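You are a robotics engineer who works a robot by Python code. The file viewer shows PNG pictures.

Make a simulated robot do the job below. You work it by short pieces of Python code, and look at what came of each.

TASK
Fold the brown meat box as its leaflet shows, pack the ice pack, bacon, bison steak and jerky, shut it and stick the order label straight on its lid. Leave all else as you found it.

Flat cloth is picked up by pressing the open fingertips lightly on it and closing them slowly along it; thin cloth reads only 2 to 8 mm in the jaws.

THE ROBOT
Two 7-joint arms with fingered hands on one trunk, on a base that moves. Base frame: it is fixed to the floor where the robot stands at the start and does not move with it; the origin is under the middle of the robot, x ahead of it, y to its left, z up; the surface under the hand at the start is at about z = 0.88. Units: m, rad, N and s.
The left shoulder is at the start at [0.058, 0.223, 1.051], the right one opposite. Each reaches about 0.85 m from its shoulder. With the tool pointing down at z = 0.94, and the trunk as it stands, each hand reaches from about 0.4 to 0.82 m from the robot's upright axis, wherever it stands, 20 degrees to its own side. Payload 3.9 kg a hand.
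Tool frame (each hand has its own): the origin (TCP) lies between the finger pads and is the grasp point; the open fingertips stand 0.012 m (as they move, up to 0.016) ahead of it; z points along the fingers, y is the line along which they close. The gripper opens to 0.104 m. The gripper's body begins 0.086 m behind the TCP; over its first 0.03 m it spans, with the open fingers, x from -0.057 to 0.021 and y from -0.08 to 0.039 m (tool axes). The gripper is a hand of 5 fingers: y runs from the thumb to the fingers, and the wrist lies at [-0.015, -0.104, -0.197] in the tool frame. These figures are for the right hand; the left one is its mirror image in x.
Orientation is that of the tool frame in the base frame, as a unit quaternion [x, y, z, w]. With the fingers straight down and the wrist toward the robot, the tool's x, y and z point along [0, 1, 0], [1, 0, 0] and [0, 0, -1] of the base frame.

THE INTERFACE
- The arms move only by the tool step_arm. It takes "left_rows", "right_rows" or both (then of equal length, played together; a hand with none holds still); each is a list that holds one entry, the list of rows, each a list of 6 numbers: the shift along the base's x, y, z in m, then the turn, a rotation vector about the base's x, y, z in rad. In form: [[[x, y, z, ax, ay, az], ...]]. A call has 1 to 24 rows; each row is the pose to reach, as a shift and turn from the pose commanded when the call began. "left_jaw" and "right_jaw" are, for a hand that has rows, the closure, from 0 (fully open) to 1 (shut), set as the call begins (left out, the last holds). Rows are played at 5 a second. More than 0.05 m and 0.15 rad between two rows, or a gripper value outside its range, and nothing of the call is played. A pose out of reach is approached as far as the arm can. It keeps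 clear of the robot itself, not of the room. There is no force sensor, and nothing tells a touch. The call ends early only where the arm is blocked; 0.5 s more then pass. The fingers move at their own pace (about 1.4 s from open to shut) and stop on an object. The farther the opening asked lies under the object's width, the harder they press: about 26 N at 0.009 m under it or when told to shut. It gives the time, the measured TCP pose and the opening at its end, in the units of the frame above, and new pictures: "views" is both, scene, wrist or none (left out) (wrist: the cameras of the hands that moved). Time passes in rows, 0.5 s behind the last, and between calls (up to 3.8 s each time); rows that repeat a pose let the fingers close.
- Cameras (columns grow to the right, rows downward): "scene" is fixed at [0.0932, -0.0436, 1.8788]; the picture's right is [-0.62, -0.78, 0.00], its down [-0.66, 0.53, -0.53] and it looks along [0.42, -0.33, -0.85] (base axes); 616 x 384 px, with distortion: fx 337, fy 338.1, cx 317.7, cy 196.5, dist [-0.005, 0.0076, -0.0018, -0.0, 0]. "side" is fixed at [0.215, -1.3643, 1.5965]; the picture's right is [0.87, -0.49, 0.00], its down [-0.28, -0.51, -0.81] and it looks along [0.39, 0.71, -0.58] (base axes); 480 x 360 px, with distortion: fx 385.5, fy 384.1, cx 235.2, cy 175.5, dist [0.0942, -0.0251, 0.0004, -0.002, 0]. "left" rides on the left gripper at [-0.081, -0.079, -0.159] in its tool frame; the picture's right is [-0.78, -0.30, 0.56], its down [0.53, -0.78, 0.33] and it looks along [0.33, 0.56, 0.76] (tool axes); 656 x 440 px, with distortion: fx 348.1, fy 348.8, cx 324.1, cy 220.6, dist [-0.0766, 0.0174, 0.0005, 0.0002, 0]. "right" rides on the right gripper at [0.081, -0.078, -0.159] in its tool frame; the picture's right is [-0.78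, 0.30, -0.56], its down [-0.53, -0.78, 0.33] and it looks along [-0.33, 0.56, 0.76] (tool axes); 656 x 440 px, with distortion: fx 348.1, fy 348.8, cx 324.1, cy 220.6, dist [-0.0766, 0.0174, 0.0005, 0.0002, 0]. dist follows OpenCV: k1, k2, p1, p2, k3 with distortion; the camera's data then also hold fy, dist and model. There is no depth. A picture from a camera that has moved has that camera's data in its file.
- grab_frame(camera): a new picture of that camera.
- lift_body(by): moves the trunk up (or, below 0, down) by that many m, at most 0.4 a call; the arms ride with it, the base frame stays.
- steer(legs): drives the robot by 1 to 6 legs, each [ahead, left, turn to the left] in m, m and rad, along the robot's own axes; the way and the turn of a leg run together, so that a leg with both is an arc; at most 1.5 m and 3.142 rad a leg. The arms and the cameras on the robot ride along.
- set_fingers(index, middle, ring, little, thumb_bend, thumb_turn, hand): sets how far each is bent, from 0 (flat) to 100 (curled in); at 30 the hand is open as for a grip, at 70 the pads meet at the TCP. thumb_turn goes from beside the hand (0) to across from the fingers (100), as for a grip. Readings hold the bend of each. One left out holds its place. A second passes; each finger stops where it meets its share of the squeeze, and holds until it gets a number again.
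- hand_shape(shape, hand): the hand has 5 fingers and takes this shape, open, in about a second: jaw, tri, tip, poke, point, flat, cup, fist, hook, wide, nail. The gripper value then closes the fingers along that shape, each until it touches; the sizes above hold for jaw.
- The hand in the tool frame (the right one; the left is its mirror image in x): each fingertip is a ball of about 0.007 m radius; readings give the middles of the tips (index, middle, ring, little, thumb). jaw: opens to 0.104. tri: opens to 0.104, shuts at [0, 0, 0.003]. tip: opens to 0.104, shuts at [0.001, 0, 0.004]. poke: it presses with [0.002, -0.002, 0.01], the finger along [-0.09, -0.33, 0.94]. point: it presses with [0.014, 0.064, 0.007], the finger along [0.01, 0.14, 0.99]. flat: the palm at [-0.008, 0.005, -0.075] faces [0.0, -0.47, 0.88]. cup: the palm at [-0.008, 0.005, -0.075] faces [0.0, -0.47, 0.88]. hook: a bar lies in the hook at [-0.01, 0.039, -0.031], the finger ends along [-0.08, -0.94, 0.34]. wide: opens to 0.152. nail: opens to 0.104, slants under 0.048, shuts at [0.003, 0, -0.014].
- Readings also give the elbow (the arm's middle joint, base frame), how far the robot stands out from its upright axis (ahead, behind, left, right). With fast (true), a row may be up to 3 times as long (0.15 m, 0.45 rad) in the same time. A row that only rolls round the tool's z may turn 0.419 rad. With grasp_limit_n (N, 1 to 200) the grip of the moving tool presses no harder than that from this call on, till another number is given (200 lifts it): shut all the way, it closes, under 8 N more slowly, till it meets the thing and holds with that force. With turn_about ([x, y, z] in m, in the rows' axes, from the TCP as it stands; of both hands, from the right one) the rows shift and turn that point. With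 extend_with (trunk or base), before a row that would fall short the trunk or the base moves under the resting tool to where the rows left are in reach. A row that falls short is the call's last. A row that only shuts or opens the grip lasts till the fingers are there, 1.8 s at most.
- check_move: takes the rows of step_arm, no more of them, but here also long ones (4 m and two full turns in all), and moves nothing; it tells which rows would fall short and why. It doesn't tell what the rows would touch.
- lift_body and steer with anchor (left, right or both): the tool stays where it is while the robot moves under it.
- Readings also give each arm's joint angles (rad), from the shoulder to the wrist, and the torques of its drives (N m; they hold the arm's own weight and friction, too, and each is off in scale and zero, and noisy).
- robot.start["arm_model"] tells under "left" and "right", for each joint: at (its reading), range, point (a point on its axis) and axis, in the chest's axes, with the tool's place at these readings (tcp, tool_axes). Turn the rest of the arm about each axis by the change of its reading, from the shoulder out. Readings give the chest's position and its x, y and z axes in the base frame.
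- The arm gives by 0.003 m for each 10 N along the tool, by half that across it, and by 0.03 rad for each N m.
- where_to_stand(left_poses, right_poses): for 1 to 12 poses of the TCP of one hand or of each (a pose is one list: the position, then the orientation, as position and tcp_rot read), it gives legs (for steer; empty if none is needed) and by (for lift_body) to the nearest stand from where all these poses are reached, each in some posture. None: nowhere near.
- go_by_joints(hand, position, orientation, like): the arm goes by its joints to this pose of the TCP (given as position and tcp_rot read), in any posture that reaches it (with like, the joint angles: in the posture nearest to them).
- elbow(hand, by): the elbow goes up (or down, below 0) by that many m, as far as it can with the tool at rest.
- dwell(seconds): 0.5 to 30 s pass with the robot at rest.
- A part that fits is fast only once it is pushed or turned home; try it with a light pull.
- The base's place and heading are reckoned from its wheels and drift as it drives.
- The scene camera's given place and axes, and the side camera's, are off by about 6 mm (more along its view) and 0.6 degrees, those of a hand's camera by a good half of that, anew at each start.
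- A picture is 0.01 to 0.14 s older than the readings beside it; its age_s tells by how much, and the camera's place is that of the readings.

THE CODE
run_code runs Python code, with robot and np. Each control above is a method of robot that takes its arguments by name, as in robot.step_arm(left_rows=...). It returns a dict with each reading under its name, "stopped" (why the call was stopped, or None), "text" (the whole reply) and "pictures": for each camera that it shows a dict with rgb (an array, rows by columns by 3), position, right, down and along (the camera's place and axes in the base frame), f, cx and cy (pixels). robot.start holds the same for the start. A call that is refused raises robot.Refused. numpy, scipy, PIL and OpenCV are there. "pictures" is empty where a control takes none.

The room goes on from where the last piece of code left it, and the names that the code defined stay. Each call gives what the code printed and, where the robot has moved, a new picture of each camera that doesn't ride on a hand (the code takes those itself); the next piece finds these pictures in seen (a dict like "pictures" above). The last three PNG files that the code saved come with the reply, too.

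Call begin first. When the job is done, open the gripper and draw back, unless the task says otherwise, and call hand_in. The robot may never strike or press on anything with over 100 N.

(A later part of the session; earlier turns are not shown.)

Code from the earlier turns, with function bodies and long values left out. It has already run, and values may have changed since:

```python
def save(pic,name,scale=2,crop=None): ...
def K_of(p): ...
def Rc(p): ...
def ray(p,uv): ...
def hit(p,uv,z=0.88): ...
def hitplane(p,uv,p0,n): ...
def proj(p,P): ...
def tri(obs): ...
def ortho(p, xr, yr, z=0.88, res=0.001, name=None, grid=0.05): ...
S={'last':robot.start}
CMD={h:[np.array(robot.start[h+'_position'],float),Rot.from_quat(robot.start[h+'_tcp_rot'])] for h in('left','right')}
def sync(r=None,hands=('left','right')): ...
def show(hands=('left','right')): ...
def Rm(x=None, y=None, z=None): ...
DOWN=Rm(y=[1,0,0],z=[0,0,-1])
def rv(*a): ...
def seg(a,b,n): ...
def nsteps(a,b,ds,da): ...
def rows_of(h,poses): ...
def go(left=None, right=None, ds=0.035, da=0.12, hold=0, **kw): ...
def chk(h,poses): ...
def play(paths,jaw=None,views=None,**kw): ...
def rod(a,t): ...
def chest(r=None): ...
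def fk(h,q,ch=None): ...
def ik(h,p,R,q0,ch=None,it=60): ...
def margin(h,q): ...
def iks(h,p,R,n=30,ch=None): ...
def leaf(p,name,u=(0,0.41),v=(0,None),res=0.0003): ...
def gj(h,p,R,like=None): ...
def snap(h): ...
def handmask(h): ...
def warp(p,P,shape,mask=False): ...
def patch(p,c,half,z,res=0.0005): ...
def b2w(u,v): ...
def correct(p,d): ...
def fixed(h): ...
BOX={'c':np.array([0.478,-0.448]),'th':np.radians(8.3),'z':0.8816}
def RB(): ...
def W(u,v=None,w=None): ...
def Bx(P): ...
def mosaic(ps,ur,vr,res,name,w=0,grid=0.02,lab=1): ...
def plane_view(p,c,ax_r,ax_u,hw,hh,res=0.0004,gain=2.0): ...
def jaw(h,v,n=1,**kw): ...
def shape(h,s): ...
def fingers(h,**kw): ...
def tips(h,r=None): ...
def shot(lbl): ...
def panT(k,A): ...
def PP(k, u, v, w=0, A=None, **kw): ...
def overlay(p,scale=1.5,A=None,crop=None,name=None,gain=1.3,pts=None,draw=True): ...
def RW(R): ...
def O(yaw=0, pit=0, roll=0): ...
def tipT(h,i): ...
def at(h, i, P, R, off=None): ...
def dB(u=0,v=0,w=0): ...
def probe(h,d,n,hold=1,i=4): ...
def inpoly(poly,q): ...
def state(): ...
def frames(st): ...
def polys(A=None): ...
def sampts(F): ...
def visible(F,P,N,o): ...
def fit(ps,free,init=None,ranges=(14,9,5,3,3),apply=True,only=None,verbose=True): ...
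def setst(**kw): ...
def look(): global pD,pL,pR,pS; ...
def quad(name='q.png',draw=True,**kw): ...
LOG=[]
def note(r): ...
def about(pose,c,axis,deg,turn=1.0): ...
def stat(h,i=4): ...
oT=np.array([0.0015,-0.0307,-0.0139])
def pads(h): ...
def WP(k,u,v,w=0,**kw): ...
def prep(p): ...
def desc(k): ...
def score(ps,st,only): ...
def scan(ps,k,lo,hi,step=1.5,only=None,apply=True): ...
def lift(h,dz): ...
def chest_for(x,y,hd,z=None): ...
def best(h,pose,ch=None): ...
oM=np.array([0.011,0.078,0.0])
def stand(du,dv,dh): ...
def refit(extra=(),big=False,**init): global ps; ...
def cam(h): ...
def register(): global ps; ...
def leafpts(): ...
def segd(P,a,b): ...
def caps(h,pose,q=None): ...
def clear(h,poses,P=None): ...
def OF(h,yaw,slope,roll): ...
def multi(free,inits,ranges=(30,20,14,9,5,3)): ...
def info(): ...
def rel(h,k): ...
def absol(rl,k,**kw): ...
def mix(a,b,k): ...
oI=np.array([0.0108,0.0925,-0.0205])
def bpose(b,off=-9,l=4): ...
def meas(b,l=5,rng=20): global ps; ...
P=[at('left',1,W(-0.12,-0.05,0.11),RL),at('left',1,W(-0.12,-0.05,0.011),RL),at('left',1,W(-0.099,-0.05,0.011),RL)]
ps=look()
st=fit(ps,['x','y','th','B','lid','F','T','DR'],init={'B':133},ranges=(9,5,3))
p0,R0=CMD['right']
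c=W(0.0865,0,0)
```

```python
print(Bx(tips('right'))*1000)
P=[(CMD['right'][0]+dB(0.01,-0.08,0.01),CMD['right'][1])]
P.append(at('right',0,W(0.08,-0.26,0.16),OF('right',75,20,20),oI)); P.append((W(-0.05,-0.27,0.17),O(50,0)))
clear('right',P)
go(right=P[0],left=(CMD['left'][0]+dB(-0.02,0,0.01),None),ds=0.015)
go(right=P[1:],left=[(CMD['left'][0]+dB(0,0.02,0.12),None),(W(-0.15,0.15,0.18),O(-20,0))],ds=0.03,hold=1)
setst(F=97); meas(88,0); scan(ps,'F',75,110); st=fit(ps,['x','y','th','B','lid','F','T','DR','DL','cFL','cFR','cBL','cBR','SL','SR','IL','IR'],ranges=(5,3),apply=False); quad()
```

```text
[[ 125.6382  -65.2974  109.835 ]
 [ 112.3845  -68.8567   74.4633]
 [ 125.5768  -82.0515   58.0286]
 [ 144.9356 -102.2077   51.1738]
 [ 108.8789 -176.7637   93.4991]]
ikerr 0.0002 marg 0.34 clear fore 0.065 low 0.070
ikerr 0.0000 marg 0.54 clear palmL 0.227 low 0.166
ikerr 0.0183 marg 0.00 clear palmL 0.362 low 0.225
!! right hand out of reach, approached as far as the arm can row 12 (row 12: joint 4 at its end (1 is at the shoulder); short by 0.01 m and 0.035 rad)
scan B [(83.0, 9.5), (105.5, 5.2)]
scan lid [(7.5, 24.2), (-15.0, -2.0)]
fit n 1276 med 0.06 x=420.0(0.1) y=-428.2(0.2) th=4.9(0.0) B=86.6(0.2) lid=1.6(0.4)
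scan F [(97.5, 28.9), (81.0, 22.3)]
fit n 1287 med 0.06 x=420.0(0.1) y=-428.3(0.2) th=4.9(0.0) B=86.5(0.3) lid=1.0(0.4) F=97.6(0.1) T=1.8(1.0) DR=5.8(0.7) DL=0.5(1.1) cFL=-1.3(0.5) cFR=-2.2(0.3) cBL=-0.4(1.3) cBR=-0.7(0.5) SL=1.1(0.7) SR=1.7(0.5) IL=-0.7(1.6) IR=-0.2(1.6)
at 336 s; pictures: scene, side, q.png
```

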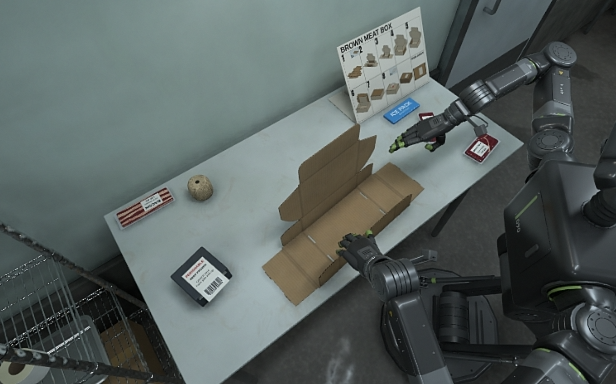

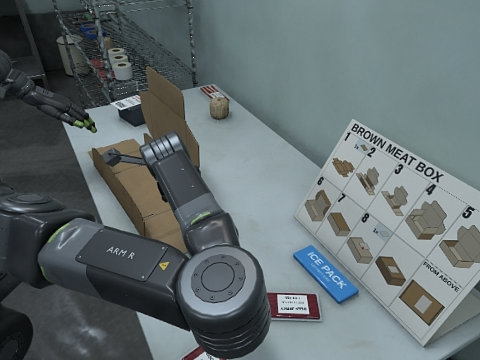

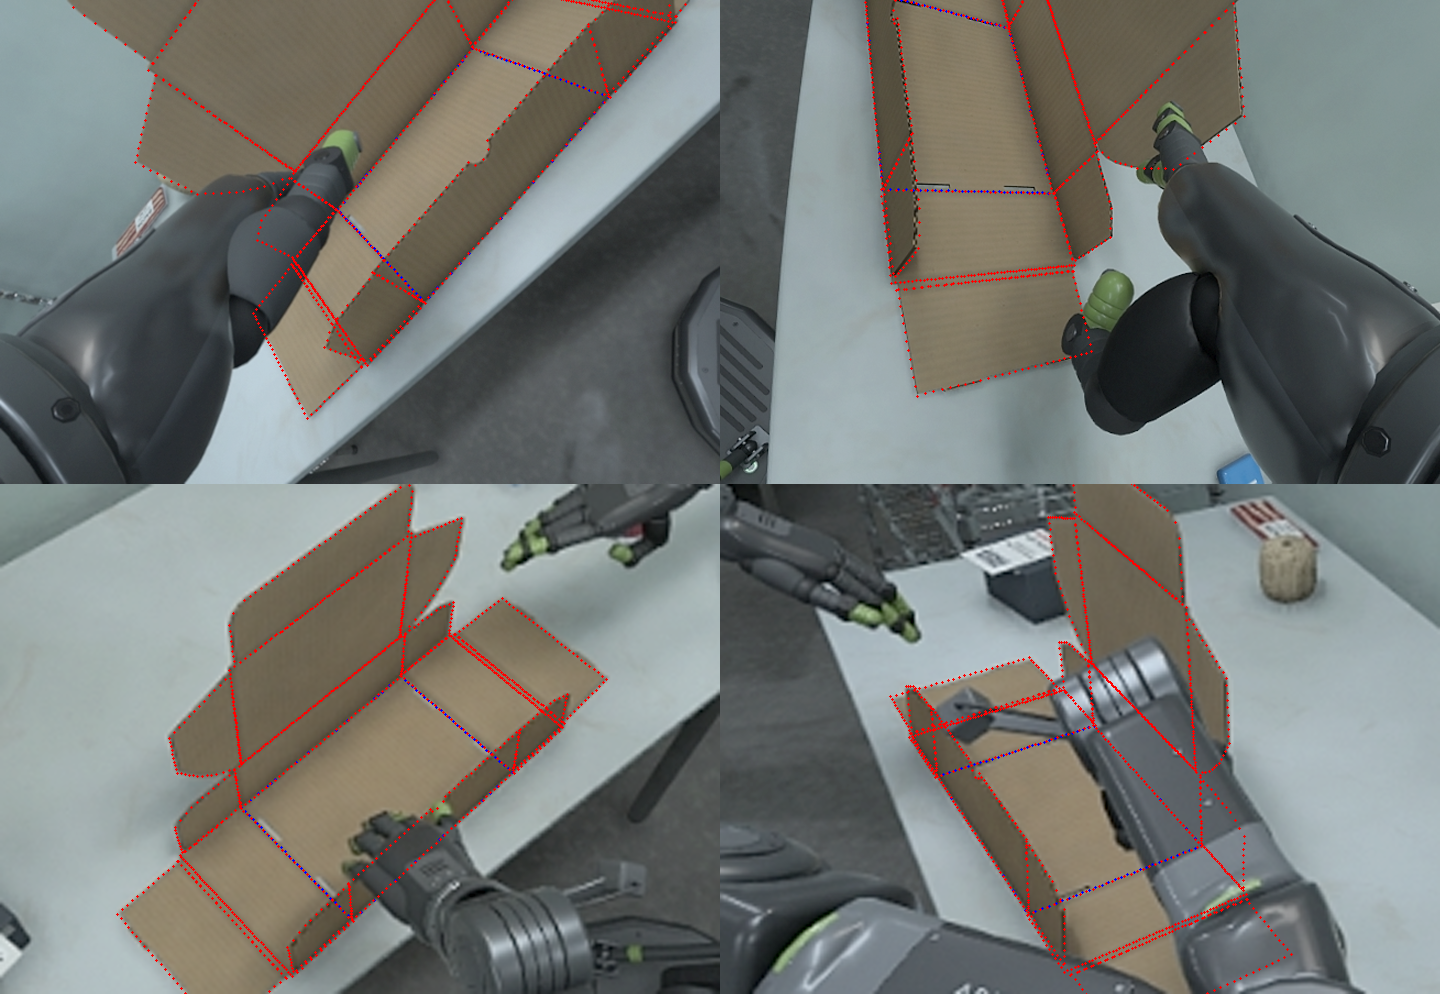

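```python
setst(**{k:st[k] for k in('x','y','th','B','lid','F','DR')})
last=None
for r in LOG[-75:]:
    t=(r['right_fingertips'][0],r['right_fingertips'][1])
    if t!=last: print(r['clock'],r['right_bend'],t)
    last=t
```

```text
186.3 [18.0, 17.0, 23.0, 9.0, 33.0, 11.0] ([0.0091, 0.0742, -0.005], [-0.0095, 0.0812, -0.0008])
187.4 [21.0, 18.0, 22.0, 9.0, 33.0, 10.0] ([0.0078, 0.0702, -0.0032], [-0.0117, 0.0786, -0.0013])
190.6 [21.0, 18.0, 22.0, 9.0, 33.0, 11.0] ([0.0078, 0.072, -0.003], [-0.01, 0.0787, -0.0013])
200.6 [21.0, 18.0, 22.0, 9.0, 33.0, 11.0] ([0.0085, 0.0702, -0.0011], [-0.011, 0.0784, -0.0007])
202.6 [22.0, 19.0, 23.0, 9.0, 33.0, 11.0] ([0.007, 0.0693, -0.0029], [-0.0103, 0.0778, 0.0002])
203.9 [11.0, 59.0, 64.0, 53.0, 100.0, 34.0] ([0.0094, 0.0849, -0.0115], [-0.011, 0.0215, 0.0041])
206.7 [6.0, 95.0, 95.0, 91.0, 100.0, 82.0] ([0.0092, 0.0916, -0.0194], [-0.0092, -0.0125, -0.0488])
227.1 [5.0, 76.0, 78.0, 81.0, 100.0, 93.0] ([0.0092, 0.0916, -0.0194], [-0.0099, 0.0064, -0.0161])
228.6 [5.0, 24.0, 31.0, 48.0, 100.0, 32.0] ([0.0092, 0.0916, -0.0194], [-0.0115, 0.0706, -0.0037])
231.6 [5.0, 4.0, 7.0, 13.0, 100.0, 13.0] ([0.0092, 0.0916, -0.0194], [-0.0111, 0.1011, -0.0136])
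234.3 [5.0, 4.0, 7.0, 13.0, 100.0, 13.0] ([0.0092, 0.0916, -0.0194], [-0.0112, 0.1012, -0.015])
239.0 [68.0, 90.0, 93.0, 93.0, 100.0, 99.0] ([0.0019, 0.0049, 0.0036], [-0.0093, -0.0034, -0.0421])
240.5 [71.0, 93.0, 95.0, 96.0, 100.0, 100.0] ([0.0022, -0.0003, 0.0035], [-0.0087, -0.0042, -0.0472])
241.7 [59.0, 76.0, 79.0, 80.0, 100.0, 100.0] ([0.0056, 0.0136, 0.0069], [-0.0106, 0.011, -0.0194])
245.2 [23.0, 5.0, 12.0, 15.0, 100.0, 100.0] ([0.0094, 0.0691, -0.0029], [-0.0107, 0.1002, -0.013])
246.6 [4.0, 4.0, 8.0, 11.0, 100.0, 100.0] ([0.0119, 0.0912, -0.018], [-0.0114, 0.1009, -0.0132])
248.1 [4.0, 4.0, 8.0, 11.0, 100.0, 100.0] ([0.0108, 0.0913, -0.0192], [-0.0114, 0.1009, -0.0132])
274.2 [4.0, 0.0, 10.0, 11.0, 100.0, 100.0] ([0.0108, 0.0913, -0.0192], [-0.0097, 0.1106, -0.0247])
277.4 [6.0, 4.0, 10.0, 11.0, 100.0, 100.0] ([0.0114, 0.0885, -0.0157], [-0.0108, 0.1012, -0.0135])
279.3 [0.0, 4.0, 10.0, 11.0, 100.0, 100.0] ([0.0095, 0.0986, -0.0278], [-0.0108, 0.1012, -0.0135])
283.2 [0.0, 4.0, 10.0, 11.0, 100.0, 100.0] ([0.01, 0.0969, -0.0254], [-0.0108, 0.1012, -0.0135])
290.5 [0.0, 4.0, 10.0, 11.0, 100.0, 100.0] ([0.009, 0.0973, -0.025], [-0.0108, 0.1012, -0.0135])
293.0 [0.0, 4.0, 10.0, 11.0, 100.0, 100.0] ([0.009, 0.0978, -0.0257], [-0.0108, 0.1012, -0.0135])
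295.7 [0.0, 4.0, 10.0, 11.0, 100.0, 100.0] ([0.0073, 0.0988, -0.0272], [-0.0108, 0.1012, -0.0135])
297.2 [0.0, 4.0, 10.0, 11.0, 100.0, 100.0] ([0.0067, 0.0986, -0.0262], [-0.0108, 0.1012, -0.0135])
298.8 [0.0, 4.0, 10.0, 11.0, 100.0, 100.0] ([0.0066, 0.099, -0.0283], [-0.0108, 0.1012, -0.0135])
300.1 [0.0, 4.0, 10.0, 11.0, 100.0, 100.0] ([0.0076, 0.0997, -0.0285], [-0.0108, 0.1012, -0.0135])
301.3 [0.0, 4.0, 10.0, 11.0, 100.0, 100.0] ([0.0093, 0.0991, -0.0281], [-0.0106, 0.1013, -0.014])
302.5 [0.0, 4.0, 10.0, 11.0, 100.0, 100.0] ([0.0093, 0.0991, -0.0281], [-0.0105, 0.1023, -0.0127])
306.9 [0.0, 4.0, 10.0, 11.0, 100.0, 100.0] ([0.0095, 0.103, -0.0331], [-0.0104, 0.1004, -0.0146])
317.7 [0.0, 4.0, 10.0, 11.0, 100.0, 100.0] ([0.0079, 0.1012, -0.0294], [-0.0104, 0.1004, -0.0146])
319.4 [0.0, 4.0, 10.0, 11.0, 100.0, 100.0] ([0.0067, 0.1057, -0.0392], [-0.0104, 0.1004, -0.0146])
321.1 [0.0, 5.0, 10.0, 11.0, 100.0, 100.0] ([0.0068, 0.1094, -0.0446], [-0.0085, 0.0998, -0.0135])
322.6 [0.0, 1.0, 9.0, 11.0, 100.0, 100.0] ([0.0055, 0.1096, -0.0459], [-0.0165, 0.1049, -0.0187])
324.1 [0.0, 2.0, 9.0, 11.0, 100.0, 100.0] ([0.0062, 0.1097, -0.0472], [-0.0136, 0.1029, -0.0165])
325.5 [0.0, 4.0, 9.0, 11.0, 100.0, 100.0] ([0.0062, 0.1097, -0.0472], [-0.0064, 0.1013, -0.014])
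327.4 [0.0, 5.0, 8.0, 11.0, 100.0, 100.0] ([0.0062, 0.1097, -0.0472], [-0.0135, 0.1, -0.0145])
330.6 [0.0, 4.0, 9.0, 11.0, 100.0, 99.0] ([0.0062, 0.1097, -0.0472], [-0.0111, 0.1009, -0.0146])
at 336 s; pictures: none, as the robot has not moved
```

```python
oIs=np.array([0.0095,0.088,-0.016])
def mir(o,h): return np.array(o)*([1,1,1] if h=='right' else [-1,1,1])
def flap_pose(h,k,a,o=None,r=66,w=52,yaw=88,slope=36):
    s=1 if k[2]=='L' else -1; su=-1 if k[1]=='F' else 1
    P=WP(k,su*(86.5+w),s*(126+r),-9,**{k:a,'F':90,'B':88})
    return at(h,0,P,OF(h,yaw*(1 if h=='right' else -1),slope,0),mir(oIs,h) if o is None else o)
KR=[flap_pose('right','cFR',0),flap_pose('right','cFR',128),flap_pose('right','cBR',0),flap_pose('right','cBR',128),
    at('right',4,W(0,-0.29,0.01),O(90,15),oT),(W(0,-0.2,0.13),O(90,20)),(W(0,-0.122,0.04),O(90,0)),at('right',1,W(0,-0.02,0),O(75,8),mir(oM,'left')),(W(-0.0865,-0.035,0.06),O(0,0))]
for du in(-0.58,-0.54,-0.5,-0.46,-0.42):
    x,y=W(du,0,0)[:2];ch=chest_for(x,y,BOX['th'])
    print(du,'x=%.2f'%x,[round(float(best('right',k,ch)[0]),2) for k in KR])
```

```text
-0.58 x=-0.16 [0.77, 0.77, -1.0, 0.54, 0.38, 0.51, 0.78, 0.78, 0.67]
-0.54 x=-0.12 [0.82, 0.83, -1.0, 0.73, 0.57, 0.56, 0.84, 0.83, 0.53]
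-0.5 x=-0.08 [0.75, 0.89, 0.53, 0.8, 0.6, 0.64, 0.87, 0.85, 0.39]
-0.46 x=-0.04 [0.59, 0.77, 0.66, 0.86, 0.62, 0.67, 0.89, 0.69, 0.27]
-0.42 x=0.00 [0.44, 0.61, 0.73, 0.86, 0.68, 0.64, 0.72, 0.53, 0.16]
at 336 s; pictures: none, as the robot has not moved
```

```python
def home(hands=('left','right'),z=1.12,ahead=0.38):
    x,y,hd=S['last']['robot x, y, heading'];Rz=rv(0,0,hd);a={}
    for h in hands:
        s=1 if h=='left' else -1
        p=CMD[h][0].copy();p[2]=max(p[2],z)
        a[h]=[(p,None),(Rz.apply([ahead,0.25*s,0])+[x,y,z],Rz*rv(0,0,-0.35*s)*DOWN)]
    return go(**a)
home(); shape('right','point')
stand(-0.48,0,0)
go(left=(W(-0.1,0.24,0.2),O(-45,-5)),right=(W(-0.1,-0.24,0.2),O(45,-5)),hold=1)
fingers('right',index=8); fingers('left',index=21,little=10)
register(); scan(ps,'F',85,105); fit(ps,['x','y','th','B','lid','F','DR','DL'],ranges=(5,3)); quad(); print(S['last']['right_fingertips'],S['last']['right_bend'])
```

```text
left pos [ 0.3017 -0.1901  1.1207] err [0. 0. 0.] rerr [0. 0. 0.] open 0.0394 q [ 1.679  1.293 -1.197  2.257  1.503 -1.389  0.644] elb [0.0237, 0.074, 1.2144]
right pos [ 0.3391 -0.687   1.1208] err [0. 0. 0.] rerr [0. 0. 0.] open 0.0 q [ 1.274  1.192 -0.712  2.267  1.438 -1.569  0.639] elb [0.1293, -0.9719, 1.1685]
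t 343.7 base [-0.0576, -0.4682, 0.081] chest [-0.0798, -0.4711, 1.1972]
fit n 462 med 0.51 x=420.2(0.1) y=-425.2(0.2) th=4.8(0.0)
fit n 766 med 0.01 x=420.0(0.3) y=-430.0(0.5) th=5.1(0.1)
scan F [(97.0, 22.7), (85.0, 8.4)]
fit n 1243 med 0.16 x=420.1(0.2) y=-425.1(0.2) th=4.9(0.0) B=86.4(0.3) lid=1.2(0.5) F=97.5(0.2) DR=5.4(0.7) DL=-0.0(0.9)
[[0.0108, 0.0873, -0.0141], [-0.0086, -0.007, -0.057], [-0.0246, -0.0096, -0.0632], [-0.0369, -0.0092, -0.067], [0.0171, 0.0305, -0.0265]] [7.0, 100.0, 100.0, 100.0, 98.0, 87.0]
at 349 s; pictures: scene, side, q.png
```

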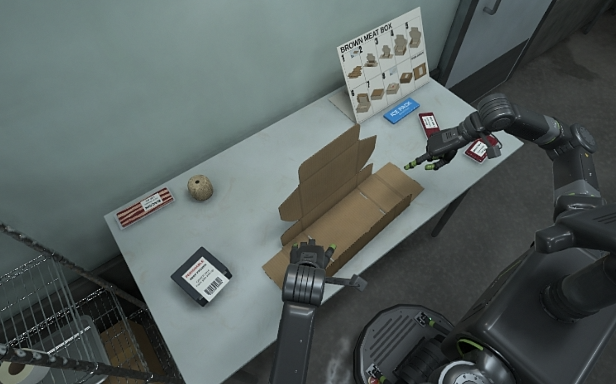

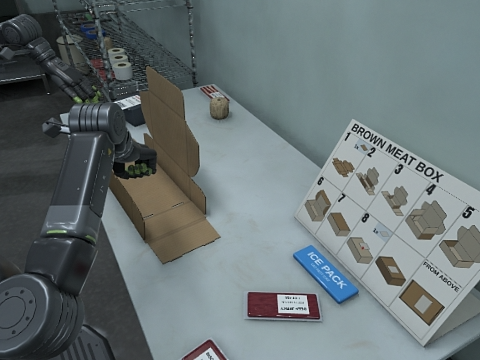

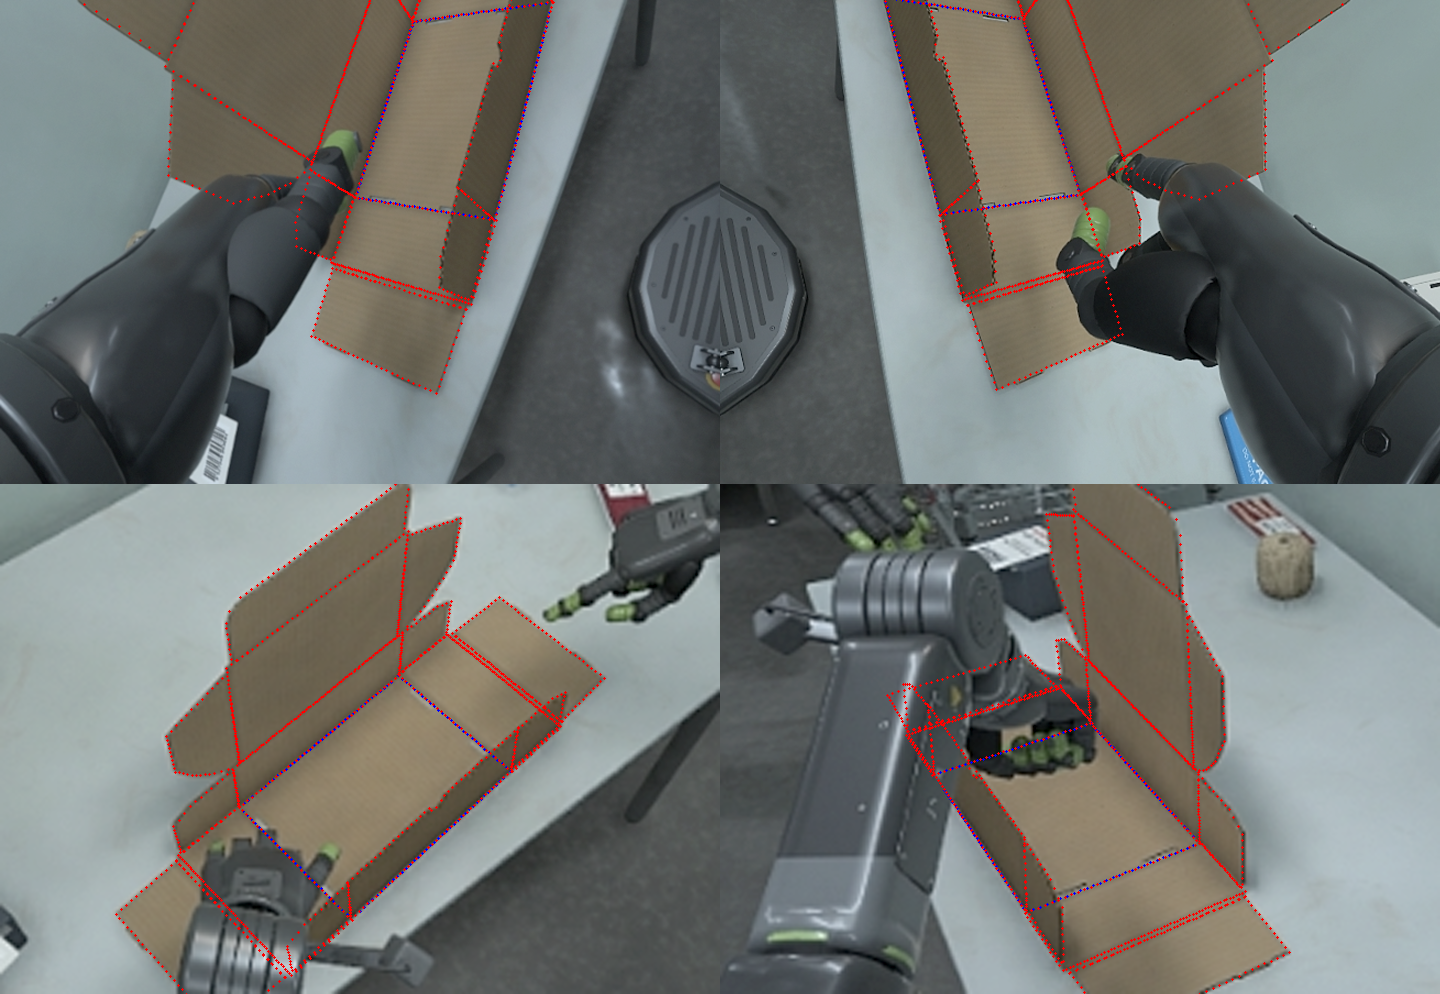

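```python
def press(h,u,v,yaw=82,depth=-0.008,pit=8):
    s=1 if h=='right' else -1; R=O(yaw*s,pit); o=mir([-0.011,0.078,0.0],h)
    go(**{h:at(h,1,W(u,v,0.12),R,o)},ds=0.03)
    go(**{h:at(h,1,W(u,v,0.02),R,o)},ds=0.02)
    r=go(**{h:at(h,1,W(u,v,depth),R,o)},ds=0.008,hold=1); stat(h,1); return r
def unpress(h,z=0.12):
    go(**{h:(CMD[h][0]+[0,0,0.024],None)},ds=0.006); return lift(h,z-0.016)
press('left',0.012,0.02)
oIs=np.array([0.0108,0.0873,-0.0141]); Rf=OF('right',85,40,0)
go(right=[at('right',0,W(-0.045,-0.10,0.12),Rf,oIs),at('right',0,W(-0.045,-0.10,0.062),Rf,oIs)],ds=0.025)
go(right=at('right',0,WP('F',-148,-100,9,F=85),Rf,oIs),ds=0.006,hold=1); stat('right',0)
ps=look(); scan(ps,'F',75,100); fit(ps,['x','y','th','F','cFR'],ranges=(5,3))
go(right=at('right',0,W(-0.045,-0.10,0.062),Rf,oIs),ds=0.01,hold=1)
ps=look(); scan(ps,'F',75,100); fit(ps,['x','y','th','F','cFR'],ranges=(5,3)); quad()
```

```text
l err [ 2.1 -1.7 10.9] tip [13.5 18.6  7.5] tq [5.81, 3.64, 1.07, -0.89, -1.19, -1.17, -0.09]
r err [-0.3  0.7  1.8] tip [-82.5 -95.   67.1] tq [11.59, 2.97, 5.97, 2.33, 0.44, 0.33, 0.04]
scan F [(85.5, 18.8)]
fit n 1069 med 0.26 x=420.6(0.1) y=-425.4(0.3) th=4.9(0.0) F=84.5(0.1) cFR=-1.8(0.3)
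scan F [(90.0, 21.2), (82.5, 16.7)]
fit n 1061 med 0.21 x=420.4(0.1) y=-425.4(0.2) th=5.0(0.0) F=90.5(0.1) cFR=-1.5(0.3)
at 360 s; pictures: scene, side, q.png
```

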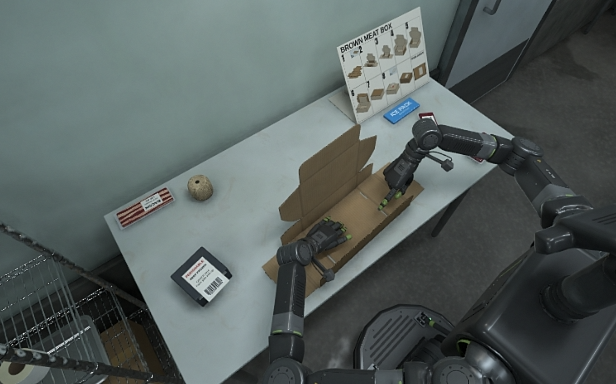

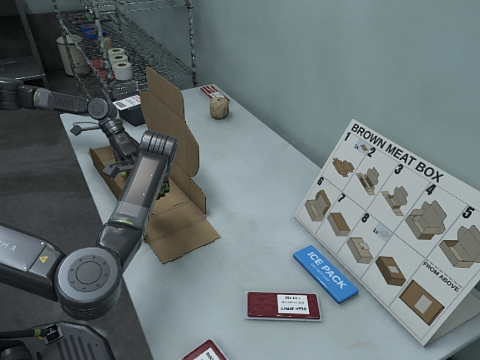

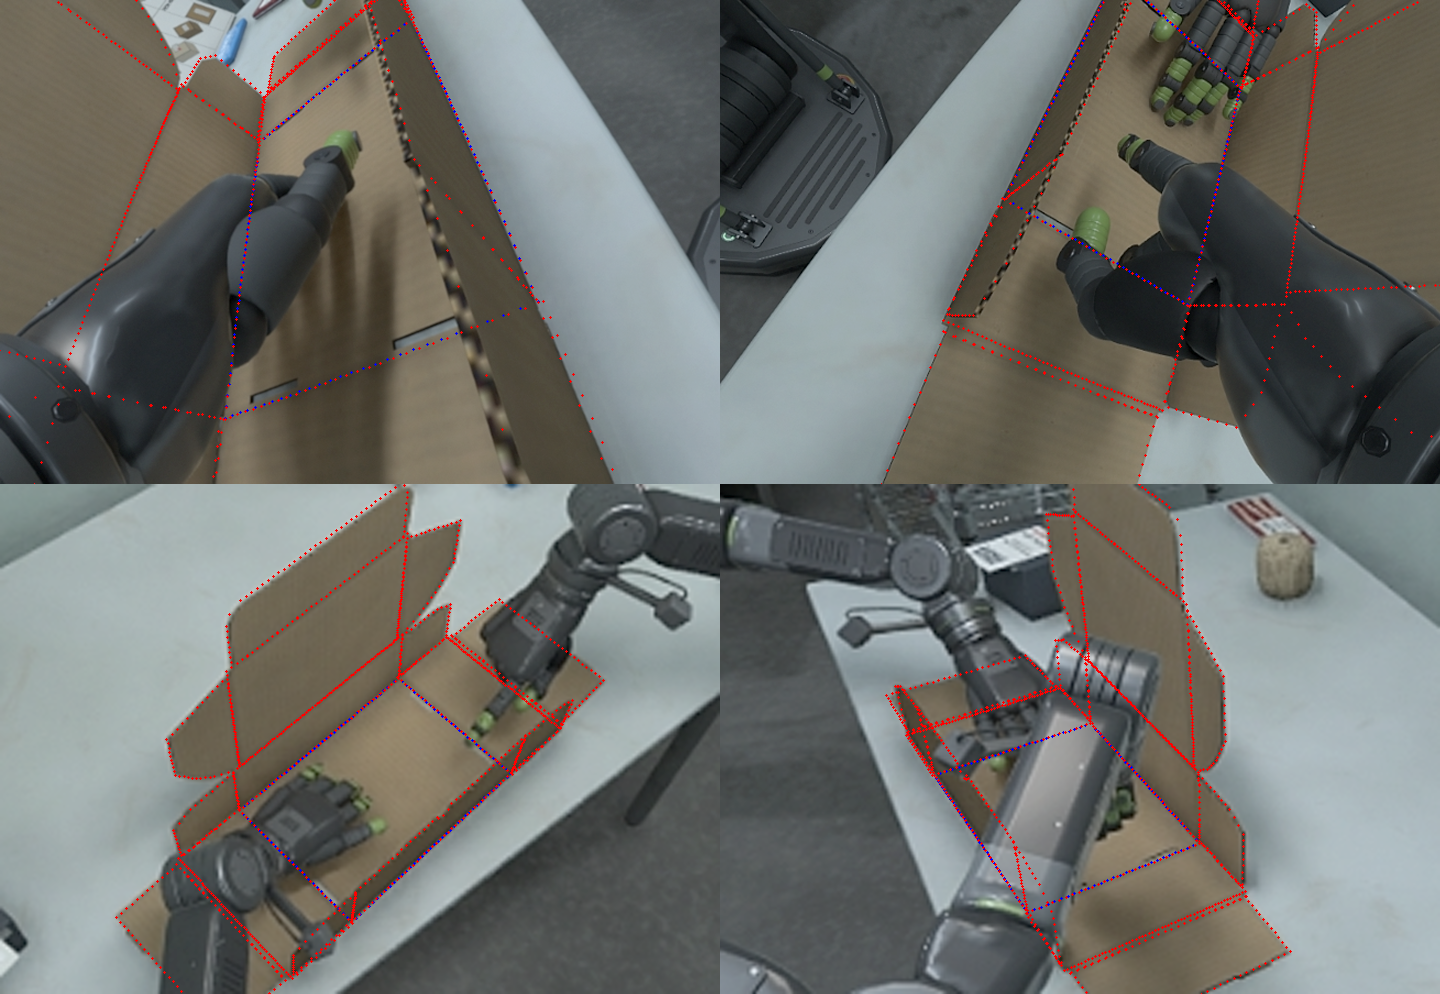

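```python
Rf=OF('right',75,52,25)
P=[at('right',0,WP('F',-150,-100,9,F=a),Rf,oIs) for a in(100,90,75,60,47)]
for p,R in P[-1:]:
    Rr,t=frames(dict(state(),F=47))['F']; print(((p+R.apply(S['last']['right_fingertips']))-t)@Rr*1000)
go(right=P[0],ds=0.02); go(right=P[1:],ds=0.008,hold=1); stat('right',0)
ps=look(); scan(ps,'F',35,65); fit(ps,['x','y','th','F'],ranges=(5,3))
go(right=P[::-1][1:]+[at('right',0,W(-0.05,-0.10,0.07),Rf,oIs)],ds=0.008,hold=1)
ps=look(); scan(ps,'F',70,100); fit(ps,['x','y','th','F','cFR'],ranges=(5,3)); quad()
```

```text
[[-148.7348  -92.0363   17.0218]
 [-206.6557 -175.9993   55.0815]
 [-198.578  -185.524    67.1327]
 [-190.6082 -191.1581   75.5367]
 [-192.8666 -138.9116   17.2482]]
r err [-0.7  1.3  0.6] tip [-114.2  -89.    57.6] tq [10.66, 2.37, 5.19, 2.02, 0.55, 0.07, -0.04]
scan F [(59.0, 12.6), (36.5, 0.6)]
fit n 1036 med 0.19 x=421.4(0.1) y=-425.2(0.3) th=4.8(0.0) F=57.9(0.2)
scan F [(74.5, 21.7), (98.5, 6.8)]
fit n 1035 med 0.30 x=421.6(0.1) y=-425.7(0.2) th=4.6(0.0) F=74.1(0.1) cFR=0.3(0.3)
at 368 s; pictures: scene, side, q.png
```

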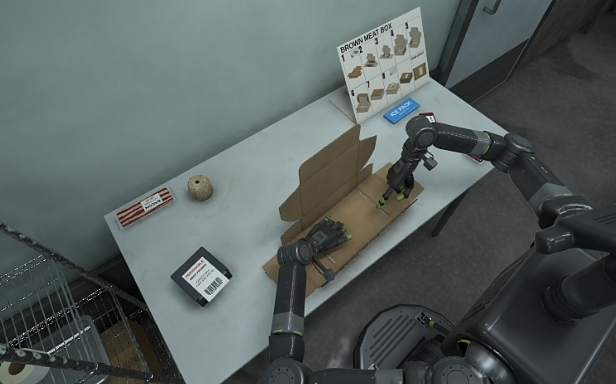

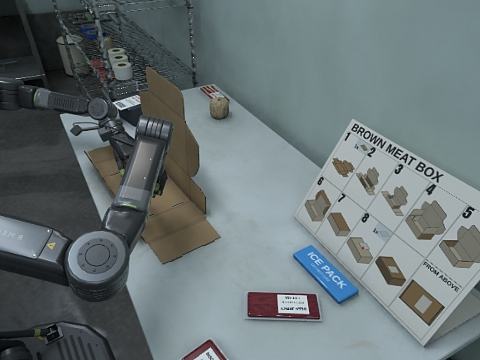

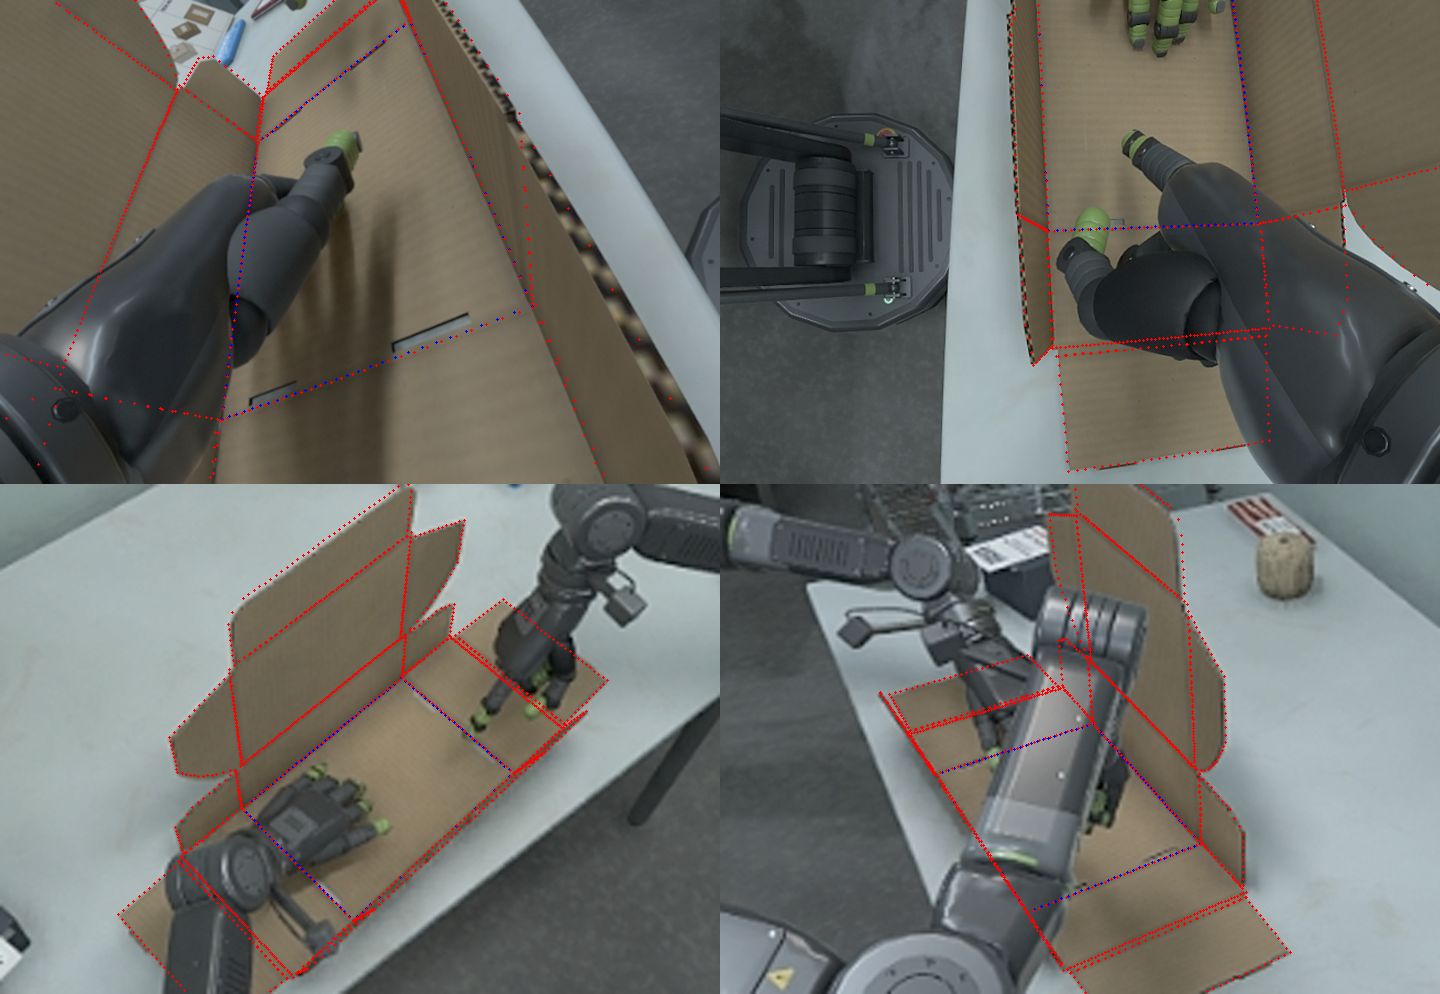

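```python
Rg=OF('right',35,42,0)
go(right=[(CMD['right'][0]+[0,0,0.06],None),at('right',0,W(-0.135,-0.09,0.13),Rg,oIs),at('right',0,W(-0.135,-0.09,0.062),Rg,oIs)],ds=0.025)
def fpush(a): return at('right',0,WP('F',-150,-90,-9,F=a),Rg,oIs)
def mF(lo,hi):
    global ps
    ps=look(); scan(ps,'F',lo,hi); return fit(ps,['x','y','th','F'],ranges=(5,3))
go(right=[fpush(a) for a in(72,85,100)],ds=0.008,hold=1); mF(85,110)
go(right=[fpush(a) for a in(85,68)],ds=0.008,hold=1); mF(70,100)
go(right=[fpush(a) for a in(85,100)],ds=0.008,hold=1); note(robot.dwell(seconds=12)); mF(85,110)
go(right=[fpush(a) for a in(85,68)],ds=0.008,hold=1); mF(70,100); quad()
```

```text
!! right hand out of reach, approached as far as the arm can row 9 (row 9: joint 4 at its end (1 is at the shoulder); short by 0.012 m and 0.0 rad)
scan F [(109.0, 13.3), (85.0, 4.9), (92.5, 2.1)]
fit n 1011 med 0.16 x=421.1(0.1) y=-425.5(0.3) th=4.8(0.0) F=109.5(0.2)
scan F [(89.5, 17.9), (82.0, 14.9)]
fit n 1133 med 0.06 x=420.9(0.1) y=-425.9(0.3) th=4.9(0.0) F=89.5(0.1)
scan F [(109.0, 12.7), (85.0, 5.7)]
fit n 1011 med 0.19 x=421.4(0.1) y=-424.8(0.3) th=4.6(0.0) F=109.0(0.2)
scan F [(89.5, 17.4)]
fit n 1118 med 0.18 x=421.2(0.1) y=-425.1(0.3) th=4.7(0.0) F=89.9(0.1)
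at 393 s; pictures: scene, side, q.png
```

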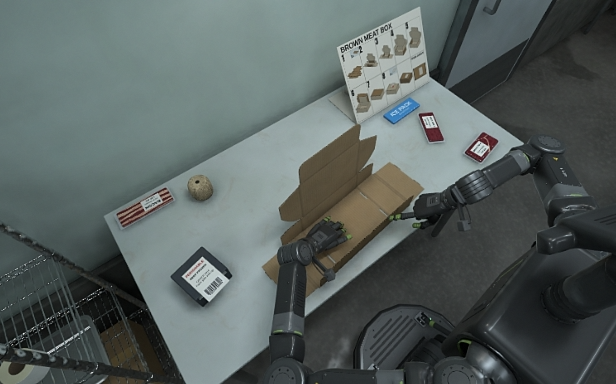

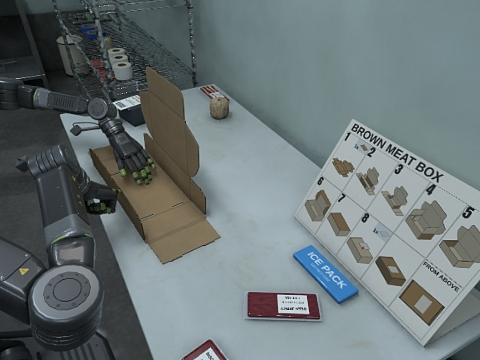

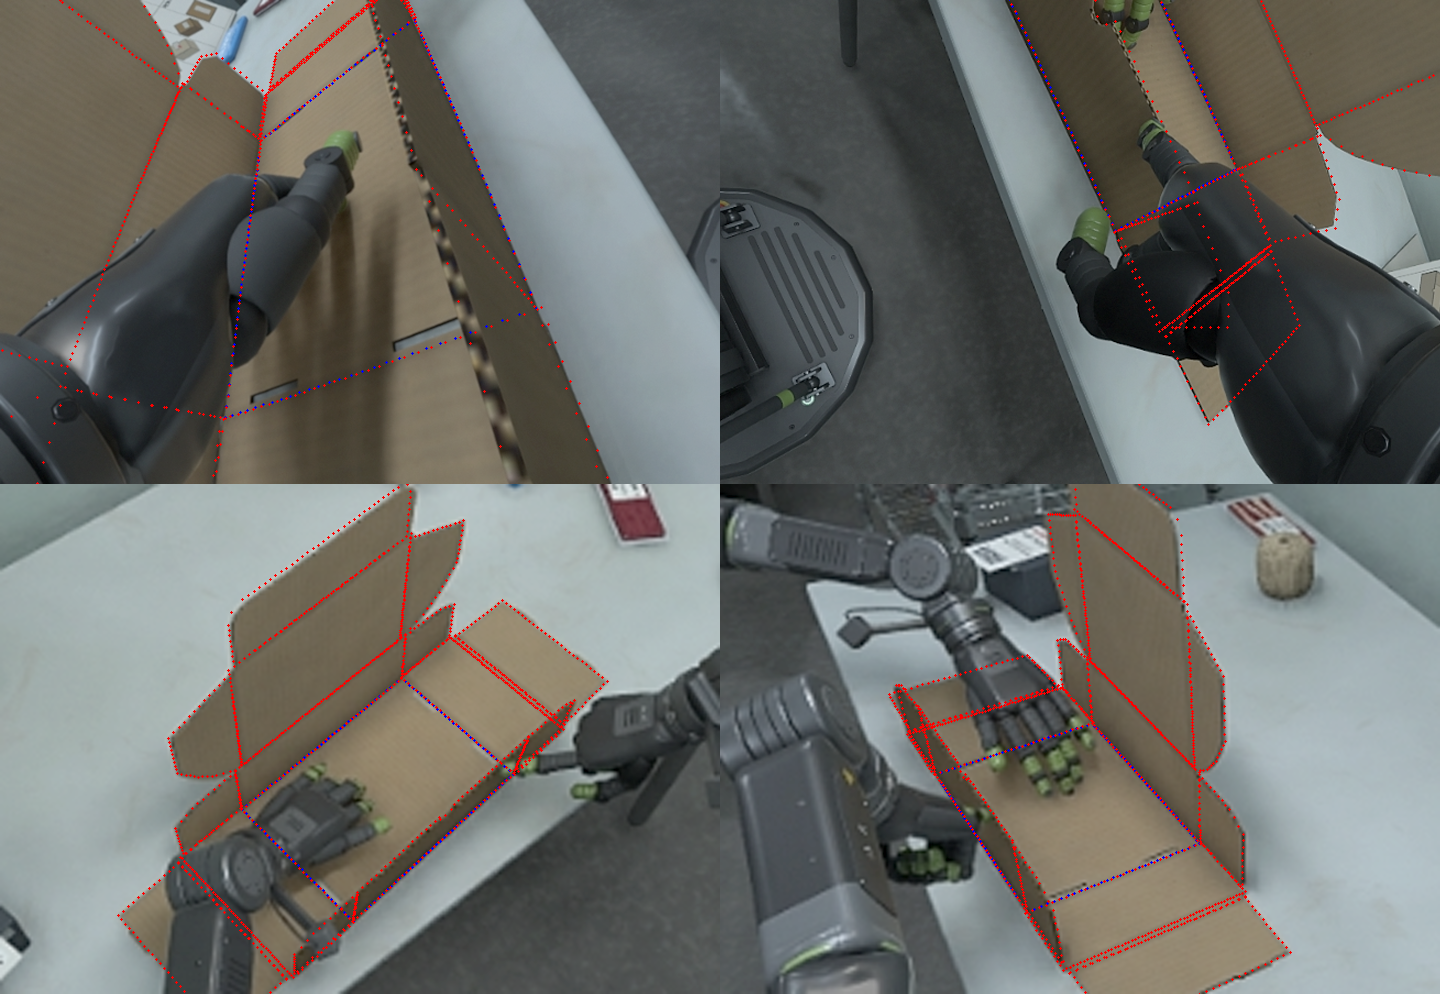

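```python
print(S['last']['right_fingertips'],S['last']['right_bend'])
for r in LOG[-22:]: print(r['clock'],r['right_bend'][0],r['right_fingertips'][0])
```

```text
[[0.0071, 0.1046, -0.0354], [-0.0086, -0.007, -0.057], [-0.0246, -0.0096, -0.0632], [-0.0369, -0.0092, -0.067], [0.0171, 0.0305, -0.0265]] [0.0, 100.0, 100.0, 100.0, 98.0, 87.0]
336.0 0.0 [0.0062, 0.1097, -0.0472]
338.8 0.0 [0.0062, 0.1097, -0.0472]
340.4 28.0 [0.0131, 0.0596, 0.0023]
343.7 29.0 [0.0124, 0.0587, 0.0032]
345.4 29.0 [0.0124, 0.0587, 0.0032]
346.7 16.0 [0.0079, 0.0762, -0.0063]
348.9 7.0 [0.0108, 0.0873, -0.0141]
351.0 7.0 [0.0108, 0.0873, -0.0141]
353.0 7.0 [0.0108, 0.0873, -0.0141]
354.4 7.0 [0.0108, 0.0873, -0.0141]
356.8 7.0 [0.0108, 0.0873, -0.0141]
358.9 4.0 [0.0106, 0.0908, -0.0182]
360.5 0.0 [0.0111, 0.0945, -0.0229]
362.2 0.0 [0.0111, 0.0945, -0.0229]
365.0 0.0 [0.0101, 0.0973, -0.0241]
368.3 0.0 [0.0107, 0.0978, -0.0262]
371.5 0.0 [0.0107, 0.0978, -0.0262]
375.0 0.0 [0.0103, 0.1, -0.0299]
377.0 0.0 [0.0081, 0.1035, -0.0345]
378.9 0.0 [0.0102, 0.1003, -0.0289]
390.9 0.0 [0.0102, 0.1003, -0.0289]
392.9 0.0 [0.0071, 0.1046, -0.0354]
at 393 s; pictures: none, as the robot has not moved
```

```python
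go(right=(CMD['right'][0]+dB(-0.005,-0.03,0),None))
fingers('right',index=10); note(robot.dwell(seconds=0.8)); print(S['last']['right_fingertips'][0],S['last']['right_bend'])
oIs=tipT('right',0)
def flap_pose(h,k,a,r=66,w=28,yaw=88,slope=38,off=-9):
    s=1 if k[2]=='L' else -1; su=-1 if k[1]=='F' else 1
    P=WP(k,su*(86.5+w),s*(126+r),off,**{k:a})
    return at(h,0,P,OF(h,yaw*(1 if h=='right' else -1),slope,0))
go(right=flap_pose('right','cFR',0,off=-30),ds=0.025)
go(right=[flap_pose('right','cFR',a) for a in(0,15,30,50,70,90,105,118,128)],ds=0.008,hold=1); stat('right',0); print(S['last']['right_fingertips'][0])
ps=look(); scan(ps,'cFR',100,140); fit(ps,['x','y','th','F','cFR'],ranges=(5,3)); quad('q1.png')
go(right=[flap_pose('right','cFR',a) for a in(115,100,85,70,60)],ds=0.01,hold=1)
ps=look(); scan(ps,'cFR',60,120); fit(ps,['x','y','th','F','cFR'],ranges=(5,3)); quad()
```

```text
[0.0149, 0.1034, -0.0354] [0.0, 100.0, 100.0, 100.0, 98.0, 87.0]
r err [ 1.8  0.9 -1.5] tip [ -23.  -108.5   16.5] tq [13.18, 2.7, 6.57, 2.76, 0.66, 0.31, 0.05]
[0.0052, 0.0795, -0.0096]
scan cFR [(118.0, 4.7), (100.0, 3.3), (139.0, 0.5)]
fit n 1020 med 0.23 x=420.4(0.1) y=-424.7(0.3) th=4.8(0.0) F=84.7(0.3) cFR=114.1(0.6)
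scan cFR [(82.5, 7.7), (115.5, 1.3), (108.0, 0.9)]
fit n 1123 med 0.28 x=420.4(0.1) y=-425.1(0.2) th=5.0(0.0) F=84.5(0.1) cFR=82.2(0.7)
at 408 s; pictures: scene, side, q1.png, q.png
```

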